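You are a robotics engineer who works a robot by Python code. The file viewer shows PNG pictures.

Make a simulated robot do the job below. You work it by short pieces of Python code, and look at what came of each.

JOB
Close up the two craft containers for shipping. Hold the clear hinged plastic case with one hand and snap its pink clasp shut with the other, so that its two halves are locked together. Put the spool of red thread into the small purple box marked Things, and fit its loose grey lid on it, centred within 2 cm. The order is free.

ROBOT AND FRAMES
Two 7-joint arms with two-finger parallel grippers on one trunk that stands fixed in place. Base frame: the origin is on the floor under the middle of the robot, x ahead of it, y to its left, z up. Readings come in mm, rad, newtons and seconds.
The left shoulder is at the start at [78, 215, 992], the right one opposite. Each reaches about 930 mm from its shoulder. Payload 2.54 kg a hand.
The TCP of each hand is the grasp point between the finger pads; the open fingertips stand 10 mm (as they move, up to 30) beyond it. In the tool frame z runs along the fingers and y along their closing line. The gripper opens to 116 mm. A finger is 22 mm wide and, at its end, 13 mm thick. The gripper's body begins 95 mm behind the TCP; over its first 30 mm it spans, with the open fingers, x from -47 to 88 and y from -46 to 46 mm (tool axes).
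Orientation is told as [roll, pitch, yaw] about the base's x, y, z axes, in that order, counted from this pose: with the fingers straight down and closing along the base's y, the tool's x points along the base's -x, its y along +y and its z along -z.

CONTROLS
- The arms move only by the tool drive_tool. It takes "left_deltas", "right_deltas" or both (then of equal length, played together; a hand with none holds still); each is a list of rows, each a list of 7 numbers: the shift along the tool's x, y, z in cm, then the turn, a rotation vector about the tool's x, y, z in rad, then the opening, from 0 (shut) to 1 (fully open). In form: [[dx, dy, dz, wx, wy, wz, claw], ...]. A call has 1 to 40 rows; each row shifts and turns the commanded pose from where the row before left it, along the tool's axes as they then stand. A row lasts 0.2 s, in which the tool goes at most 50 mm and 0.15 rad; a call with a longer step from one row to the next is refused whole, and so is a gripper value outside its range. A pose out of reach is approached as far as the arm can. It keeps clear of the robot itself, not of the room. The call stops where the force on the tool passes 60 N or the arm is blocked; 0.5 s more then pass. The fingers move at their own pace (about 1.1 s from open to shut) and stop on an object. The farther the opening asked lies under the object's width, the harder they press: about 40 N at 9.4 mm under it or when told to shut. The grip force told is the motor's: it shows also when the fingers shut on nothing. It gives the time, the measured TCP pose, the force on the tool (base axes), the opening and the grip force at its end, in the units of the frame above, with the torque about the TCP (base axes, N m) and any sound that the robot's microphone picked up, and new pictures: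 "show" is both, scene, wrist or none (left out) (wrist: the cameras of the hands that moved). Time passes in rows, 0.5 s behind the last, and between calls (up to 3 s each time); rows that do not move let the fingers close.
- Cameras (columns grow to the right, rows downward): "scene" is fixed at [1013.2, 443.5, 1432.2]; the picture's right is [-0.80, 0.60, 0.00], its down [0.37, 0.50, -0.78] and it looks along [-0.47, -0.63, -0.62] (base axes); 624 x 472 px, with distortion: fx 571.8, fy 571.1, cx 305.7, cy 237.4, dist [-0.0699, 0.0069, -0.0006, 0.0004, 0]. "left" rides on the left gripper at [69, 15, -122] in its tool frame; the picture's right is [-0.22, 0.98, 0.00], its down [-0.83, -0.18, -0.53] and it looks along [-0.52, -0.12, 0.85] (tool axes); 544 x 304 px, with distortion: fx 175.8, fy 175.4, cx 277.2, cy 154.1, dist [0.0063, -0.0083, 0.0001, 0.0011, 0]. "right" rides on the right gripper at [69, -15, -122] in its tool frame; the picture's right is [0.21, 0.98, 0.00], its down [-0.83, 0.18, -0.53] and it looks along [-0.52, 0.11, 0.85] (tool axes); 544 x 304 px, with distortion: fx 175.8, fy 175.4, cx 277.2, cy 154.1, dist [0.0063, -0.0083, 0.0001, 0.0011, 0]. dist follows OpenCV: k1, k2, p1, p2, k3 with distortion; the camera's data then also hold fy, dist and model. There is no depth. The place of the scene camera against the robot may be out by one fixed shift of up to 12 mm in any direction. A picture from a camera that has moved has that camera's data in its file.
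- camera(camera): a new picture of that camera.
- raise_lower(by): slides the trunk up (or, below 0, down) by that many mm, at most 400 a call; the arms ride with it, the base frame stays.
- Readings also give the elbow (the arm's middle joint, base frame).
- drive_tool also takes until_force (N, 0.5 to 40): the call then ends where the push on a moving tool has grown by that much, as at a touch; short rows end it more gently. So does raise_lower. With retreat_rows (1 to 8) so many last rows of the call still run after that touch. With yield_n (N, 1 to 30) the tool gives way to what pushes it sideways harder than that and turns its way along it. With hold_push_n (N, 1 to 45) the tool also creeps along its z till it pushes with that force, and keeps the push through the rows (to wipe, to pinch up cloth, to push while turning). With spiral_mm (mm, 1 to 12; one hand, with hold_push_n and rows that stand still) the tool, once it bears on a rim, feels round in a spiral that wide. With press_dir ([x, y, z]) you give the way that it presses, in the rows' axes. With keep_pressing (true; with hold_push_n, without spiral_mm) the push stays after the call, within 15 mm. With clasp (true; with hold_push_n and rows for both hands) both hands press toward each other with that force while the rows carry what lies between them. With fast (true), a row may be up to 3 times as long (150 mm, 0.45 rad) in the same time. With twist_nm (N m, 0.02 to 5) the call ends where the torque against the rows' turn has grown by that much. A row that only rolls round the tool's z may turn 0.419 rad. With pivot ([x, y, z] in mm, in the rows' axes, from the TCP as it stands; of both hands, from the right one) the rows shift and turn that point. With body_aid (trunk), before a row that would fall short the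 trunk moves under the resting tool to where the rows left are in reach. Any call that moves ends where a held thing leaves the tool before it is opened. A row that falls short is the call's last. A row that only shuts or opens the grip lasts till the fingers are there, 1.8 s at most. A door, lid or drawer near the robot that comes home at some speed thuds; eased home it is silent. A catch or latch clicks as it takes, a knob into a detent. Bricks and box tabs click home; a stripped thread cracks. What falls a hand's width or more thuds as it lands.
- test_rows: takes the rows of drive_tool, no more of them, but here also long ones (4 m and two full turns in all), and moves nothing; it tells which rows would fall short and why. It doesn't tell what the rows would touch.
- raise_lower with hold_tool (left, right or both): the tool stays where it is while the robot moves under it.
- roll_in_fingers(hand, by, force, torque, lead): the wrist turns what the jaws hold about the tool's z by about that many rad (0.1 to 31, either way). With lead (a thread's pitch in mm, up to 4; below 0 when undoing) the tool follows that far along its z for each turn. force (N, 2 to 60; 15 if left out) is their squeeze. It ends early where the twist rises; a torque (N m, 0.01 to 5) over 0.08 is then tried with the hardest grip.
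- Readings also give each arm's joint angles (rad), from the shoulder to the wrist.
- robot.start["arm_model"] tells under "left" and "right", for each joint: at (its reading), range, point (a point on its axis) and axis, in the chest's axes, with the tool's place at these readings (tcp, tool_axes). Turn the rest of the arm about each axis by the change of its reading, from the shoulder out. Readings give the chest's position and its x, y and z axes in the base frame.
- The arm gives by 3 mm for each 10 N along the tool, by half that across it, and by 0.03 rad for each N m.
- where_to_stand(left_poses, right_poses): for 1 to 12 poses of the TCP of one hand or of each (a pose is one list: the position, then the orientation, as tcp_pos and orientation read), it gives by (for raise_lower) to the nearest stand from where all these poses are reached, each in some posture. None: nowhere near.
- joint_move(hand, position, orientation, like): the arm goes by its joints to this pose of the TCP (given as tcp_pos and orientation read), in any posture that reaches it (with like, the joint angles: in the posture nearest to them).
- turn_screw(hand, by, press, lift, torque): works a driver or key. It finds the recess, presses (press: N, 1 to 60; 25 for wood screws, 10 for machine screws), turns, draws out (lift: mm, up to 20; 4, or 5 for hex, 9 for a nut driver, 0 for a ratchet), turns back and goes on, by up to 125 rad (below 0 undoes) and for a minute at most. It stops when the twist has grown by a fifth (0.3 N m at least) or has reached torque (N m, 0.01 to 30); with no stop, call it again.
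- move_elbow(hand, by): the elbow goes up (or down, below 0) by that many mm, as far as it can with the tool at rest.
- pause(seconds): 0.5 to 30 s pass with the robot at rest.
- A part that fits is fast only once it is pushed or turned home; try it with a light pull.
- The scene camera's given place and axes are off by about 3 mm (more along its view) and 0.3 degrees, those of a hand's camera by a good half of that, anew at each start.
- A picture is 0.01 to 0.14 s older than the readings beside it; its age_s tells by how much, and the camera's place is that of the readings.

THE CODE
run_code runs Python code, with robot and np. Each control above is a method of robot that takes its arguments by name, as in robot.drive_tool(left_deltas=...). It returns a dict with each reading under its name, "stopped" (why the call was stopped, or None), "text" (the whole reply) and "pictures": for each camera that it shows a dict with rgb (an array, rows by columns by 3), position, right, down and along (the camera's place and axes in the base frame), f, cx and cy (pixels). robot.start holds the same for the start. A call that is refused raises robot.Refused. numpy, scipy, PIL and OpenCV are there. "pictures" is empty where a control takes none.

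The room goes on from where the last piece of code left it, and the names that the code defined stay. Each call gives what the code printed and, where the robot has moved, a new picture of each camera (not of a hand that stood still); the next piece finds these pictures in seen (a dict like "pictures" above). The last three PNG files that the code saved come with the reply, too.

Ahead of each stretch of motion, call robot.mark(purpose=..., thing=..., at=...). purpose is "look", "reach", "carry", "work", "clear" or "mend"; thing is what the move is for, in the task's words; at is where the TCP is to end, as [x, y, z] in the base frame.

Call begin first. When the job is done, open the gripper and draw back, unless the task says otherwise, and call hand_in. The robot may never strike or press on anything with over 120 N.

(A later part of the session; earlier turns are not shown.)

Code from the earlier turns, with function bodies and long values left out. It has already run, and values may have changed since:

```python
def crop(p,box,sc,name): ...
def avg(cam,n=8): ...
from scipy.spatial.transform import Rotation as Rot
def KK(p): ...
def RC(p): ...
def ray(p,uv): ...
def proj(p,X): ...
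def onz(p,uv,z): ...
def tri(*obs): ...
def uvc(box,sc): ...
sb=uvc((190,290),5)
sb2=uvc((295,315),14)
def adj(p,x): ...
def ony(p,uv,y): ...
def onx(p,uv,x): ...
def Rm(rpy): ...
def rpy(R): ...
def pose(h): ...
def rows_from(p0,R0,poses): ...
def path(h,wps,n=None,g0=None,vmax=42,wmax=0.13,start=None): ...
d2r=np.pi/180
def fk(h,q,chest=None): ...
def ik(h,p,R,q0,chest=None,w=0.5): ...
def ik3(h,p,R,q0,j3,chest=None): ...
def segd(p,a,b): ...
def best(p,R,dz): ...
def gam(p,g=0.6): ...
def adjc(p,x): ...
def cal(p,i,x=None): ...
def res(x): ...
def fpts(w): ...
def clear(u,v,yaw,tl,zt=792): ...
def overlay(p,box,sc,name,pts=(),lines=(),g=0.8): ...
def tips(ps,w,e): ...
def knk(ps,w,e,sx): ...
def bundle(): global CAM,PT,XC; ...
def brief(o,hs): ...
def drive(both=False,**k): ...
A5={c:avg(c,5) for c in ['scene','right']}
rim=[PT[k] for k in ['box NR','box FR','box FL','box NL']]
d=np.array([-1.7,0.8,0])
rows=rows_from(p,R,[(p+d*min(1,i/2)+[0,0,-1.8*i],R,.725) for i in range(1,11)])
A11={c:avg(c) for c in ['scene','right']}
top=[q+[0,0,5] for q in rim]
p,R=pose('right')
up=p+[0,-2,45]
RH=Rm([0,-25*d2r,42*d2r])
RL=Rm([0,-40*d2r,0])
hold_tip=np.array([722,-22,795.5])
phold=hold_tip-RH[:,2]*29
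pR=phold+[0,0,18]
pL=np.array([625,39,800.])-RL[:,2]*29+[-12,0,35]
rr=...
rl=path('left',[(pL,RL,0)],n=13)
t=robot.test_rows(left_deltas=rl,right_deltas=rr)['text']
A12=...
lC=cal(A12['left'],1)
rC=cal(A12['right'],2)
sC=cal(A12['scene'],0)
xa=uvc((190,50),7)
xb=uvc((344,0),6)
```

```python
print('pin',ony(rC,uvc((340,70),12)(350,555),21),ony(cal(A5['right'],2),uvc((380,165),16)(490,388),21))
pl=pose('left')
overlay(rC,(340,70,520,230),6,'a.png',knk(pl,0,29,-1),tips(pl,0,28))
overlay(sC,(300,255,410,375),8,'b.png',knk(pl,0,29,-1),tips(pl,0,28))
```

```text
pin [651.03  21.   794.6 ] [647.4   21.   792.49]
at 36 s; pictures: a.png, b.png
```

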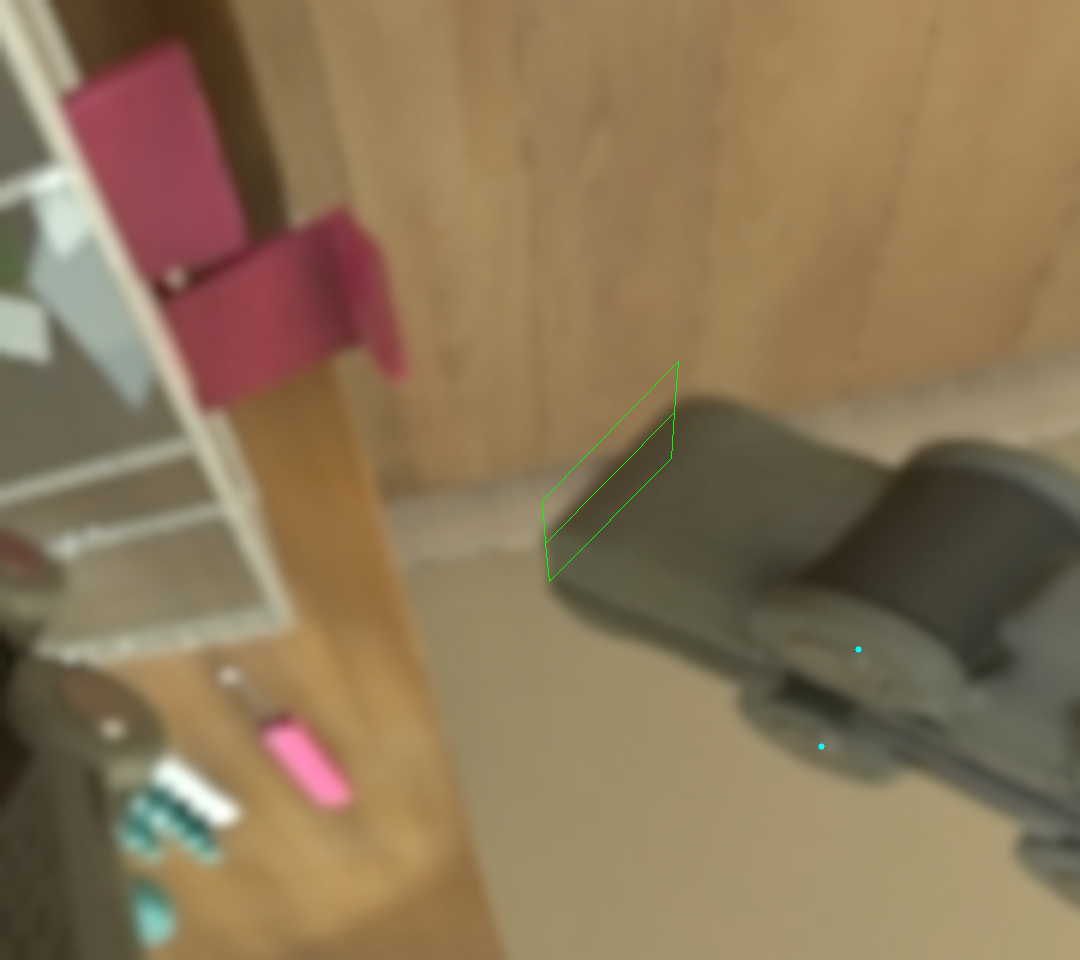

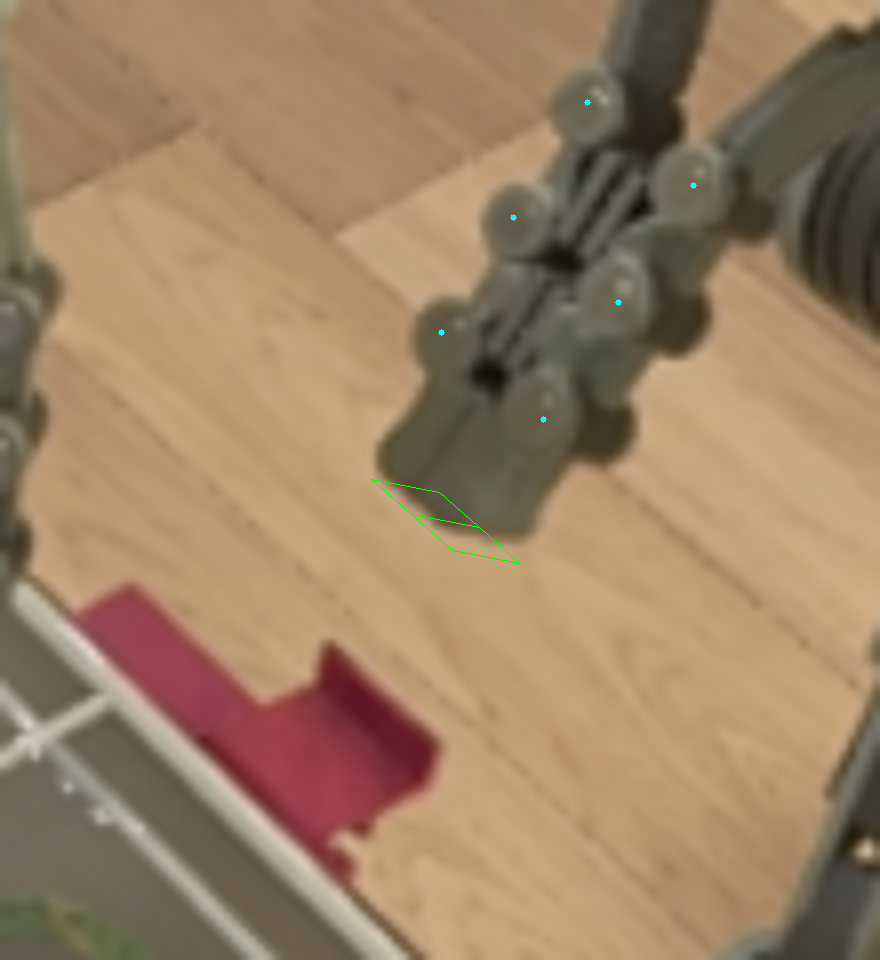

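```python
p,R=pose('right'); dn=R.T@np.array([0,0,-1.])
robot.mark(purpose='work',thing='clear hinged plastic case',at=[713,-31,819])
o=drive(right_deltas=rows_from(p,R,[(p+[0,0,-z],R,.5) for z in [4,9,13,16,18,20,22,24]]),until_force=4)
if o['stopped']:
    o=drive(right_deltas=[[0,0,0,0,0,0,.5]]*3,hold_push_n=16,keep_pressing=True,press_dir=dn.tolist())
A13={c:avg(c) for c in ['scene','right','left']}
H=np.array([652,39,791.]); lip=np.array([626,39,800.8])
key=[lip+[0,-16,0],lip+[0,16,0],H+[0,-17,0],[658.5,-80,788.4],[657.6,-79.9,753.1],[657.7,157.4,788.7]]
overlay(cal(A13['right'],2),(290,0,450,200),5,'a.png',key)
overlay(cal(A13['left'],1),(180,50,390,170),6,'b.png',key)
```

```text
t 38.8 stopped stopped in row 8 (right hand): the force on the tool changed by as much as was asked; the commanded pose now lies on the row's line, as far along as the tool got
  right_tcp_pos: [712.4, -29.4, 819.6]
  right_orientation: [-0.001, -0.437, 0.731]
  right_wrist_force: [-0.3, -0.9, 0.9]
  right_moment: [0.0, 0.03, 0.0]
  right_grip_width: 58.4
  right_grasp_force: 0.3
  right_joint angles: [1.7, 0.428, -1.669, 1.293, 1.635, -1.129, 0.141]
  right_elbow: [402.9, -342.9, 1034.9]
  right joints allow a turn about the tool's z of: [2.793, -3.142]
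  stopped in row 8 (right hand): the force on the tool changed by as much as was asked; the commanded pose now lies on the row's line, as far along as the tool got
t 39.5 stopped None
  right_tcp_pos: [713.2, -30.2, 818.9]
  right_orientation: [-0.005, -0.448, 0.732]
  right_wrist_force: [-0.9, -1.2, 13.9]
  right_mean force: [-1.45, -0.99, 8.99]
  right_still pressing with: 16
  right_moment: [-0.04, -0.01, -0.04]
  right_grip_width: 59.2
  right_grasp_force: 3.4
  right_joint angles: [1.695, 0.433, -1.667, 1.3, 1.627, -1.119, 0.147]
  right_elbow: [401.5, -343.0, 1029.3]
  right joints allow a turn about the tool's z of: [2.793, -3.142]
at 40 s; pictures: scene, right, a.png, b.png
```

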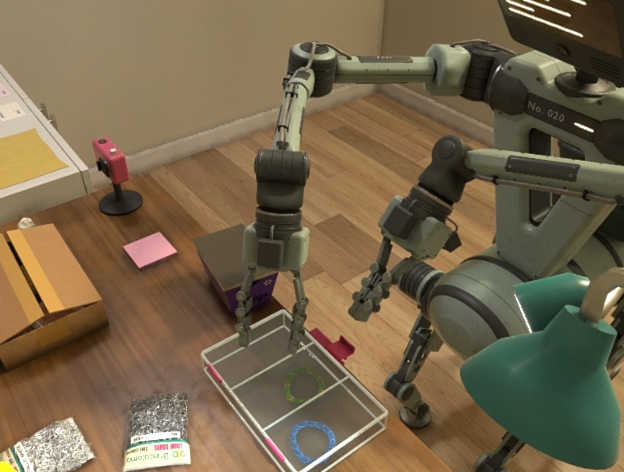

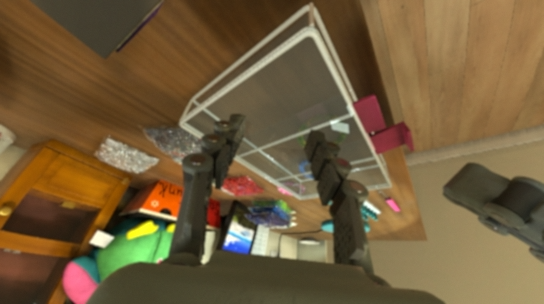

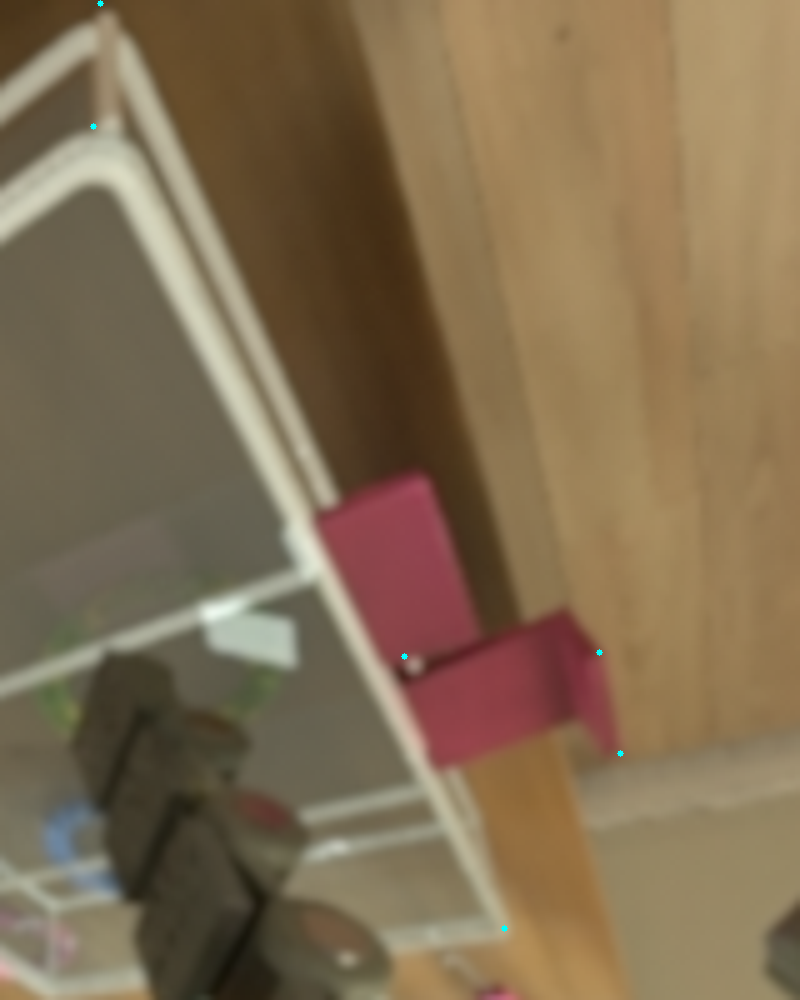

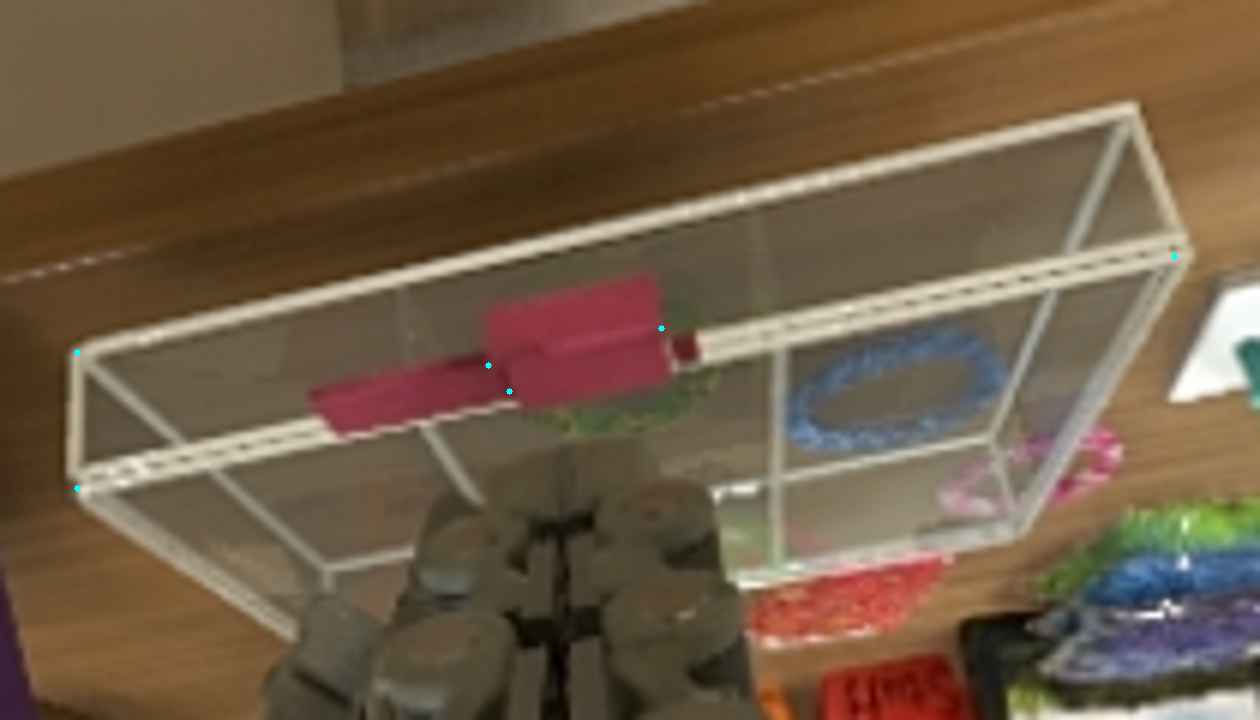

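```python
H=np.array([650.5,39,791.])
def arc(a,off=0):
    v=Rot.from_rotvec([0,-a*d2r,0]).apply(lip-H); return H+v-RL[:,2]*(28+off)
print(arc(0)+RL[:,2]*28,arc(82)+RL[:,2]*28)
robot.mark(purpose='reach',thing='pink clasp',at=arc(0).tolist())
o=drive(left_deltas=path('left',[(arc(-8),RL,0)],n=4))
robot.mark(purpose='work',thing='pink clasp',at=arc(82).tolist())
p,R=pose('left')
o=drive(both=True,left_deltas=rows_from(p,R,[(arc(a),RL,0) for a in [0,10,20,30,40,50,58,66,72,78,82]]),until_force=8)
A14={c:avg(c) for c in ['scene','right','left']}
def prof(a,y):
    return [H+Rot.from_rotvec([0,-a*d2r,0]).apply(np.array([x,y,z])-H) for x,z in [(654,795.3),(629.8,791.8),(628,801),(626,800.8),(627.3,789.4),(654.3,793)]]
def look(A):
    overlay(cal(A['right'],2),(330,70,490,190),7,'a.png',key[2:],[prof(82,23)])
    overlay(cal(A['left'],1),(170,70,410,210),5,'b.png',key[2:],[prof(82,23),prof(82,55)])
    overlay(cal(A['scene'],0),(280,295,390,395),9,'c.png',key[2:],[prof(82,55)])
look(A14)
```

```text
[626.   39.  800.8] [637.39  39.   768.1 ]
t 41.4 stopped None
  left_tcp_pos: [610.1, 39.0, 823.5]
  left_orientation: [-0.001, -0.695, 0.0]
  left_wrist_force: [0.5, 0.7, 0.1]
  left_moment: [-0.01, -0.01, -0.02]
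  left_grip_width: 0.1
  left_grasp_force: 31.6
  left_joint angles: [1.922, 0.469, -1.932, 1.944, -2.072, 1.232, -1.522]
  left_elbow: [381.4, 356.5, 1094.7]
  left joints allow a turn about the tool's z of: [1.745, -5.236]
t 44.0 stopped None
  left_tcp_pos: [619.6, 37.9, 790.3]
  left_orientation: [0.0, -0.697, 0.002]
  left_wrist_force: [-1.1, 0.4, -1.0]
  left_moment: [0.03, -0.01, -0.02]
  left_grip_width: 0.1
  left_grasp_force: 31.7
  left_joint angles: [1.859, 0.452, -1.965, 1.911, -2.145, 1.199, -1.496]
  left_elbow: [389.0, 353.3, 1074.8]
  right_tcp_pos: [713.2, -30.0, 818.8]
  right_orientation: [-0.005, -0.449, 0.732]
  right_wrist_force: [-0.4, -2.5, 15.5]
  right_still pressing with: 16
  right_moment: [-0.05, 0.0, -0.02]
  right_grip_width: 59.2
  right_grasp_force: 3.2
  right_joint angles: [1.695, 0.433, -1.665, 1.302, 1.623, -1.117, 0.148]
  right_elbow: [401.5, -343.0, 1029.3]
  left joints allow a turn about the tool's z of: [1.745, -5.236]
  heard: click
at 44 s; pictures: scene, left, a.png, b.png, c.png
```

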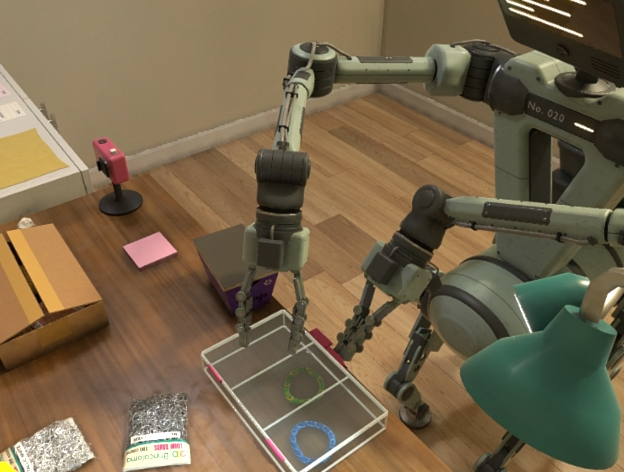

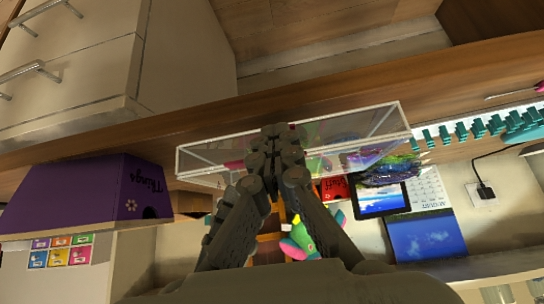

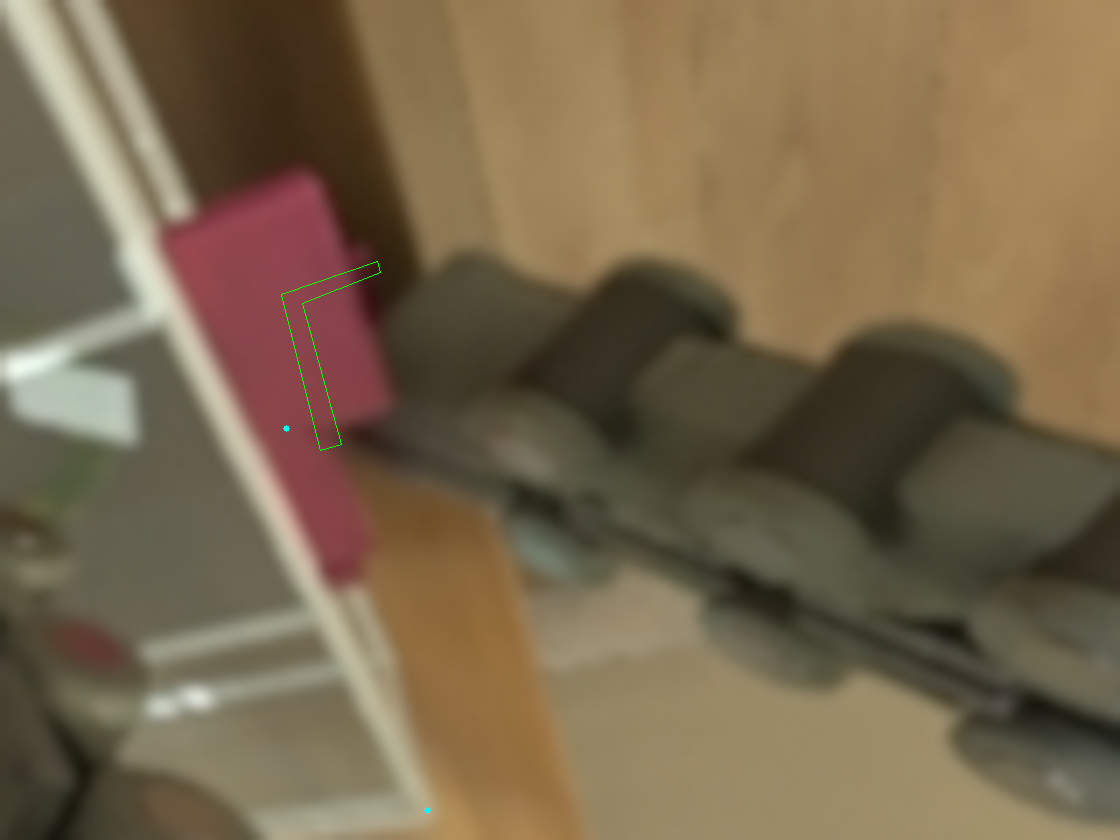

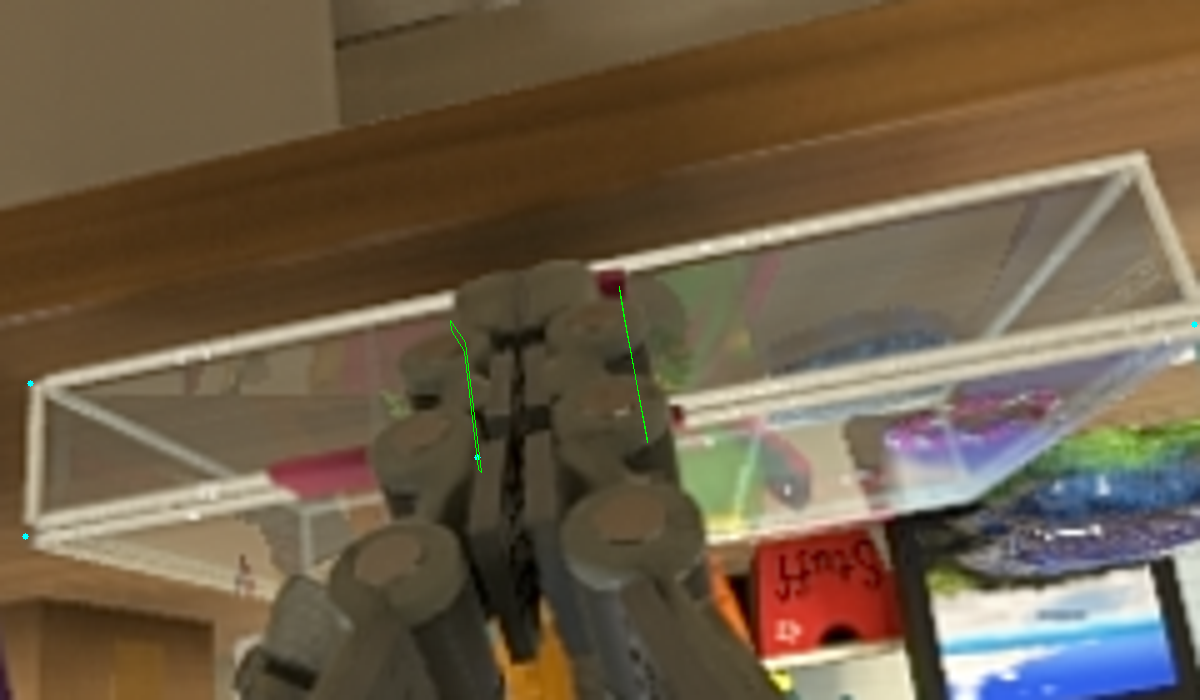

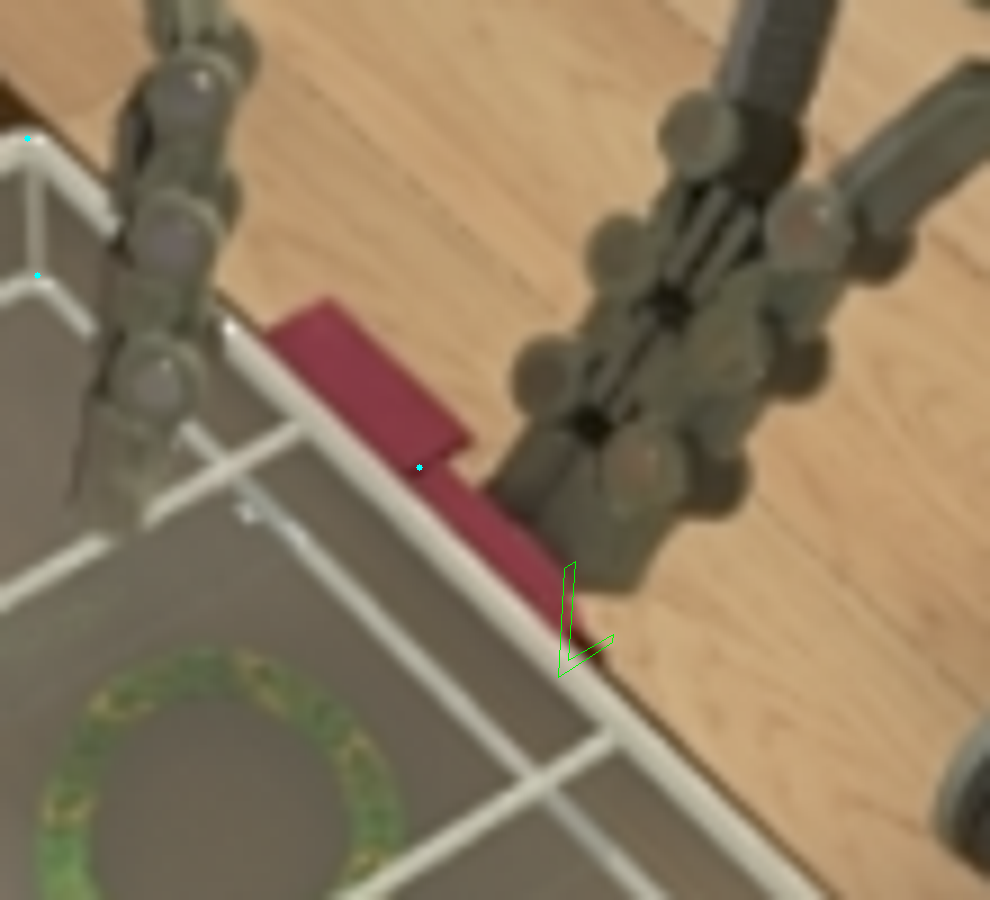

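```python
p,R=pose('left')
robot.mark(purpose='work',thing='pink clasp',at=(p+[5,0,-1]).tolist())
o=drive(both=True,left_deltas=rows_from(p,R,[(p+np.array([1.5,0,-0.3])*i,R,0) for i in range(1,8)]),until_force=6)
A15={c:avg(c) for c in ['scene','right','left']}; look(A15)
```

```text
t 45.3 stopped stopped in row 4 (left hand): the force on the tool changed by as much as was asked; the commanded pose now lies on the row's line, as far along as the tool got
  left_tcp_pos: [622.9, 38.6, 790.1]
  left_orientation: [0.0, -0.697, 0.0]
  left_wrist_force: [-1.5, 0.3, -0.1]
  left_moment: [0.01, 0.05, 0.01]
  left_grip_width: 0.1
  left_grasp_force: 34.0
  left_joint angles: [1.859, 0.454, -1.965, 1.908, -2.143, 1.196, -1.501]
  left_elbow: [392.1, 349.7, 1079.3]
  right_tcp_pos: [713.4, -30.0, 818.8]
  right_orientation: [-0.005, -0.449, 0.732]
  right_wrist_force: [-0.1, -0.8, 15.2]
  right_still pressing with: 16
  right_moment: [-0.02, -0.03, -0.06]
  right_grip_width: 59.2
  right_grasp_force: 3.8
  right_joint angles: [1.695, 0.433, -1.665, 1.302, 1.623, -1.117, 0.15]
  right_elbow: [401.5, -343.0, 1029.3]
  left joints allow a turn about the tool's z of: [1.745, -5.236]
  stopped in row 4 (left hand): the force on the tool changed by as much as was asked; the commanded pose now lies on the row's line, as far along as the tool got
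at 45 s; pictures: scene, a.png, b.png, c.png
```

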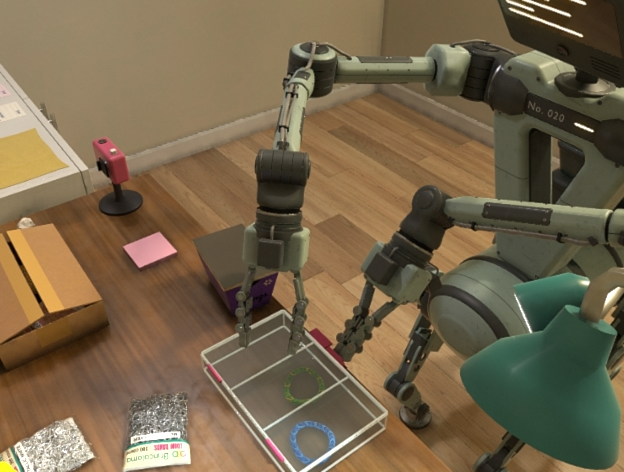

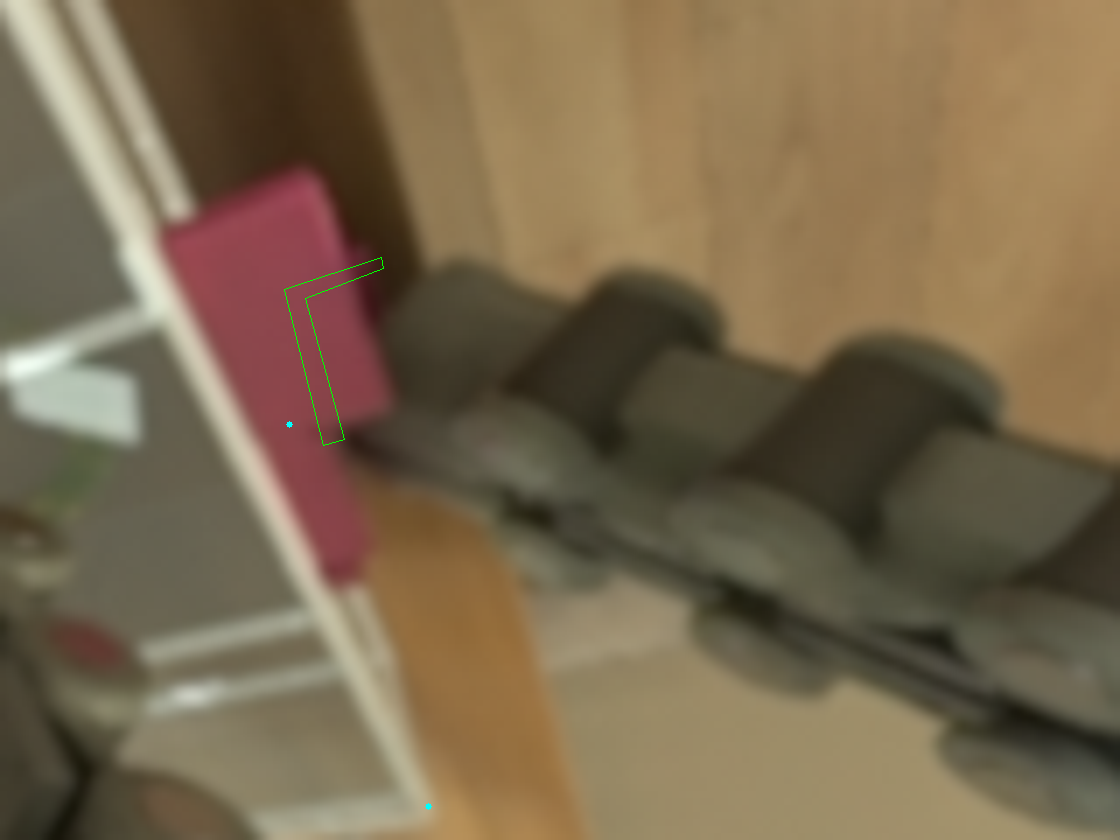

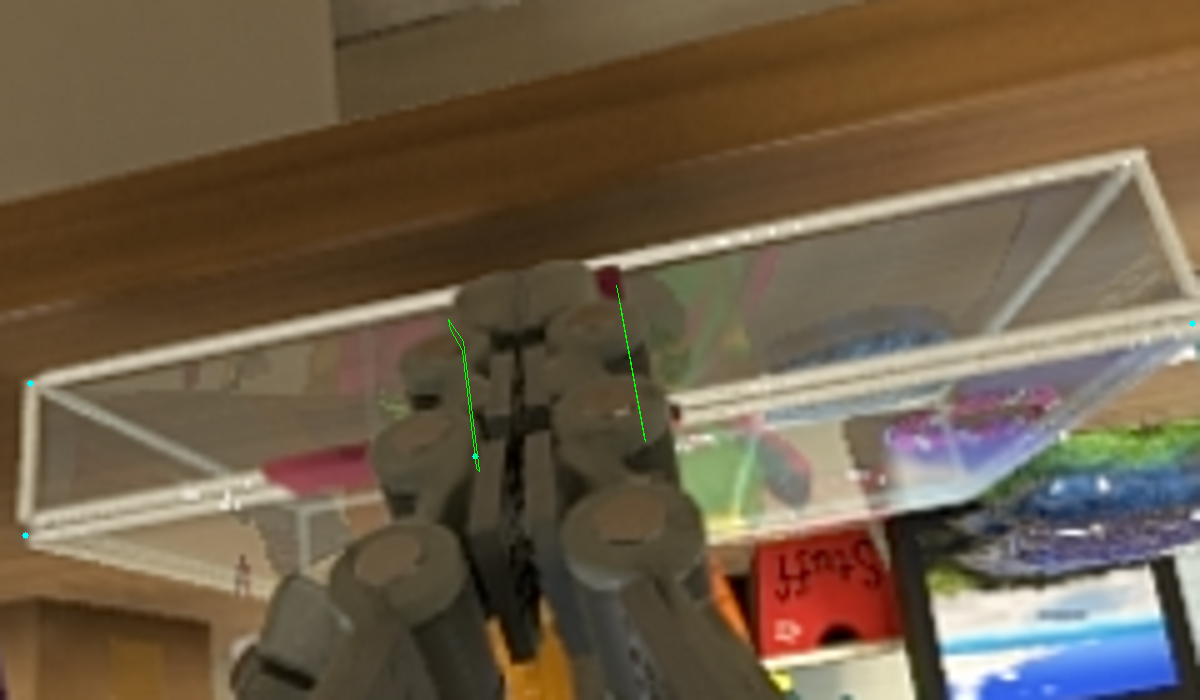

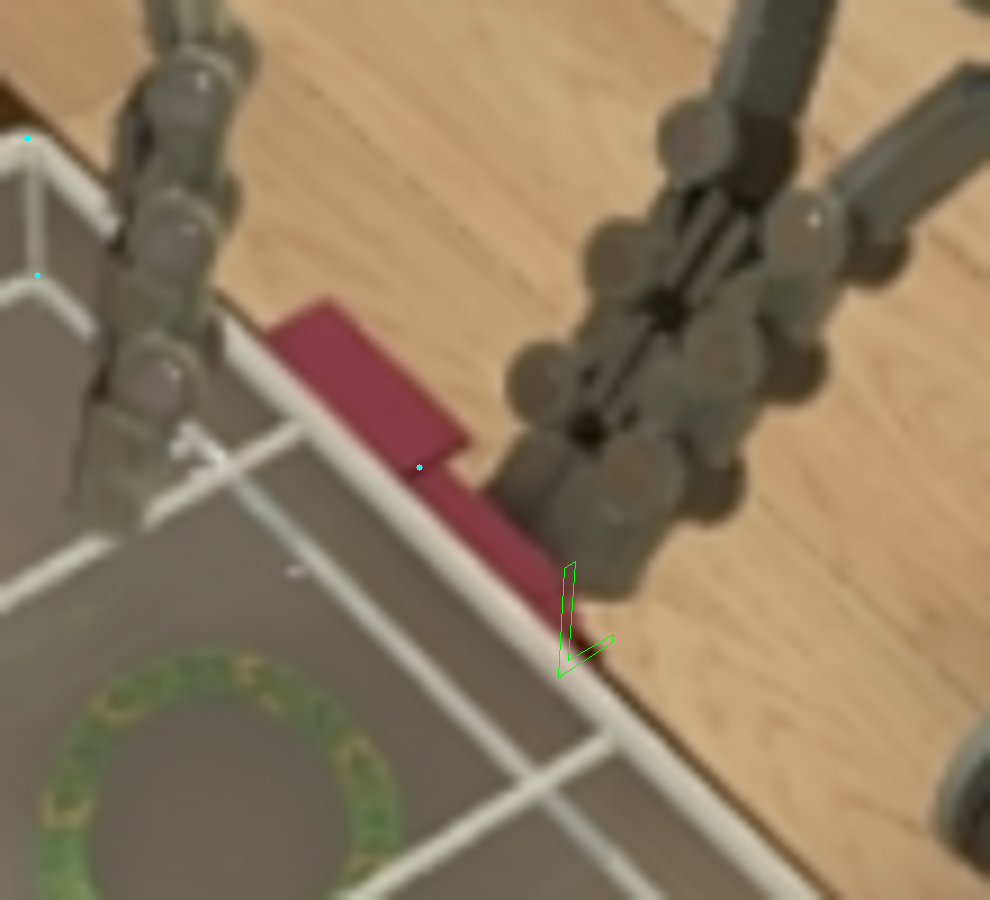

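```python
pl_,Rl_=pose('left'); pr_,Rr_=pose('right')
el=np.array([520,70,900.]); er=np.array([640,-70,985.])
rl=path('left',[(pl_-Rl_[:,2]*30,Rl_,0),(el,Rm([0,-32*d2r,0]),1)],n=8)
rr=path('right',[(pr_+[0,0,35],Rr_,.5),(er,Rm([0,-22*d2r,30*d2r]),1)],n=8)
t=robot.test_rows(left_deltas=rl,right_deltas=rr)['text']; print(t)
if 'short' not in t:
    robot.mark(purpose='clear',thing='clear hinged plastic case',at=er.tolist())
    o=drive(left_deltas=rl,right_deltas=rr)
    A16={c:avg(c) for c in ['scene','right','left']}
    overlay(cal(A16['left'],1),(50,70,390,210),4,'a.png',[],[])
    overlay(cal(A16['scene'],0),(175,205,395,400),5,'b.png',top,[])
    overlay(cal(A16['right'],2),(180,20,420,200),5,'c.png',top,[prof(82,23),prof(82,55)])
```

```text
every row is in reach
t 47.8 stopped None
  left_tcp_pos: [518.7, 69.0, 899.0]
  left_orientation: [0.006, -0.561, -0.001]
  left_wrist_force: [0.7, -0.2, -0.8]
  left_moment: [-0.02, -0.02, 0.05]
  left_grip_width: 115.8
  left_grasp_force: 0.1
  left_joint angles: [2.091, 0.62, -1.778, 2.147, -1.726, 1.401, -1.599]
  left_elbow: [334.7, 401.5, 1136.7]
  right_tcp_pos: [643.3, -70.0, 974.9]
  right_orientation: [0.002, -0.372, 0.525]
  right_wrist_force: [-0.1, 0.1, -0.3]
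  right_moment: [0.02, 0.0, -0.01]
  right_grip_width: 116.1
  right_grasp_force: 0.0
  right_joint angles: [1.981, 0.529, -1.602, 1.461, 1.754, -1.443, 0.429]
  right_elbow: [363.8, -374.0, 1116.3]
  left joints allow a turn about the tool's z of: [1.396, -4.712]
  right joints allow a turn about the tool's z of: [2.618, -3.316]
at 48 s; pictures: scene, right, left, a.png, b.png, c.png
```

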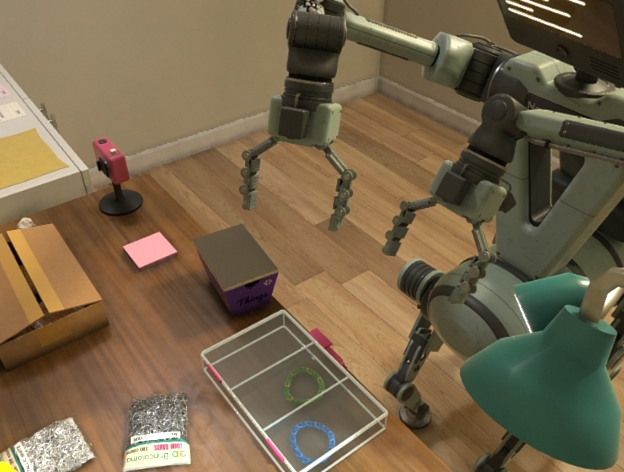

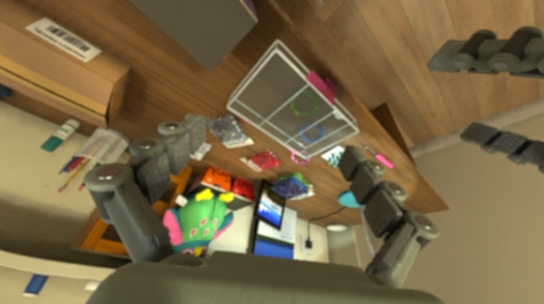

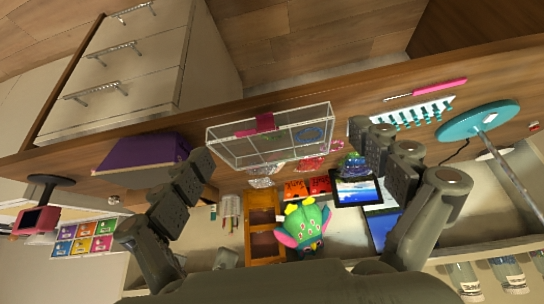

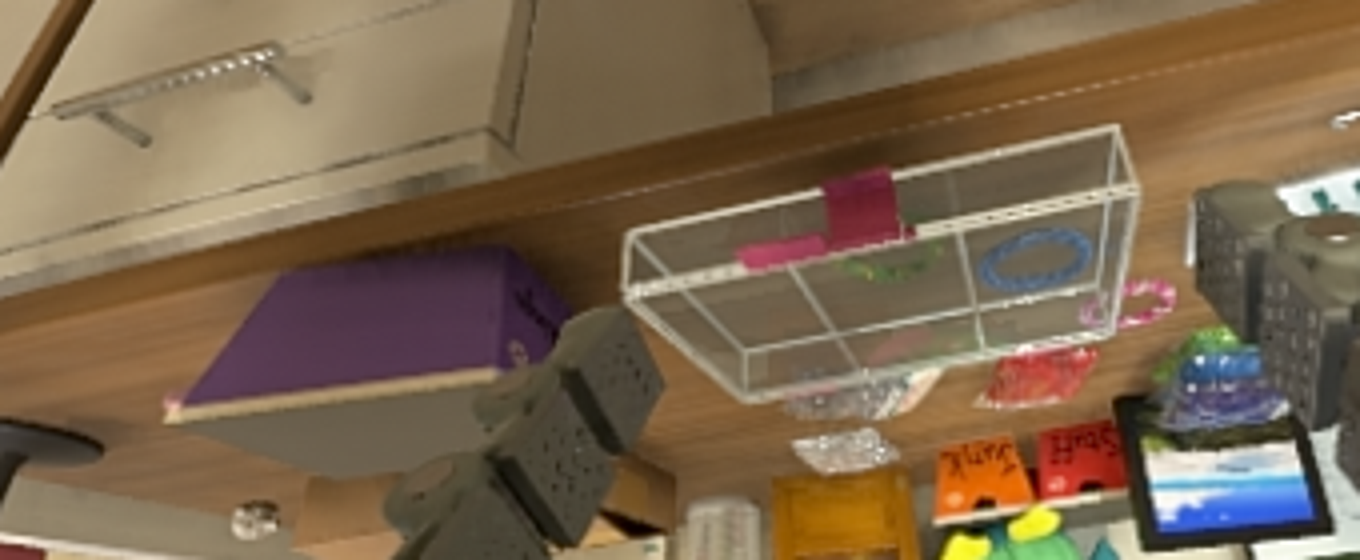

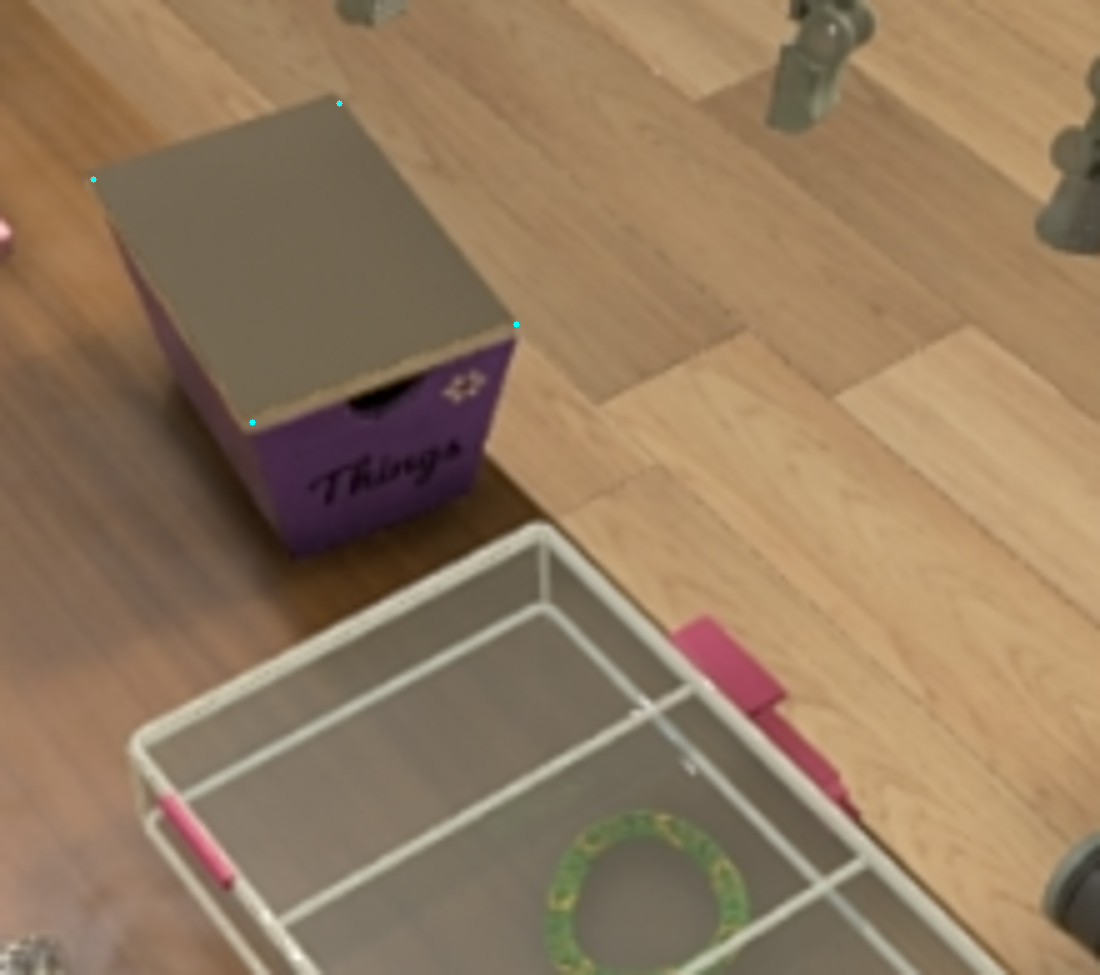

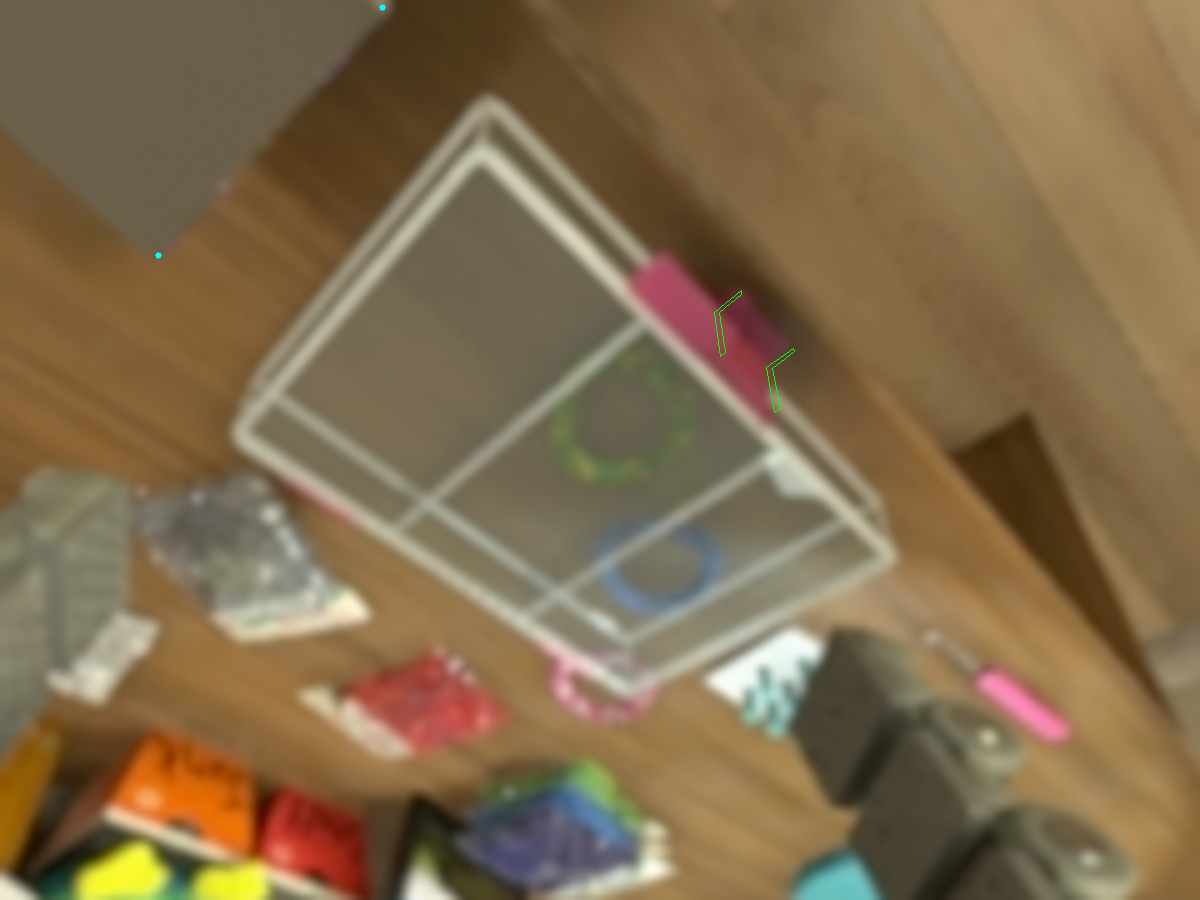

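Request:
hand_in()

```text
Handed in.
```

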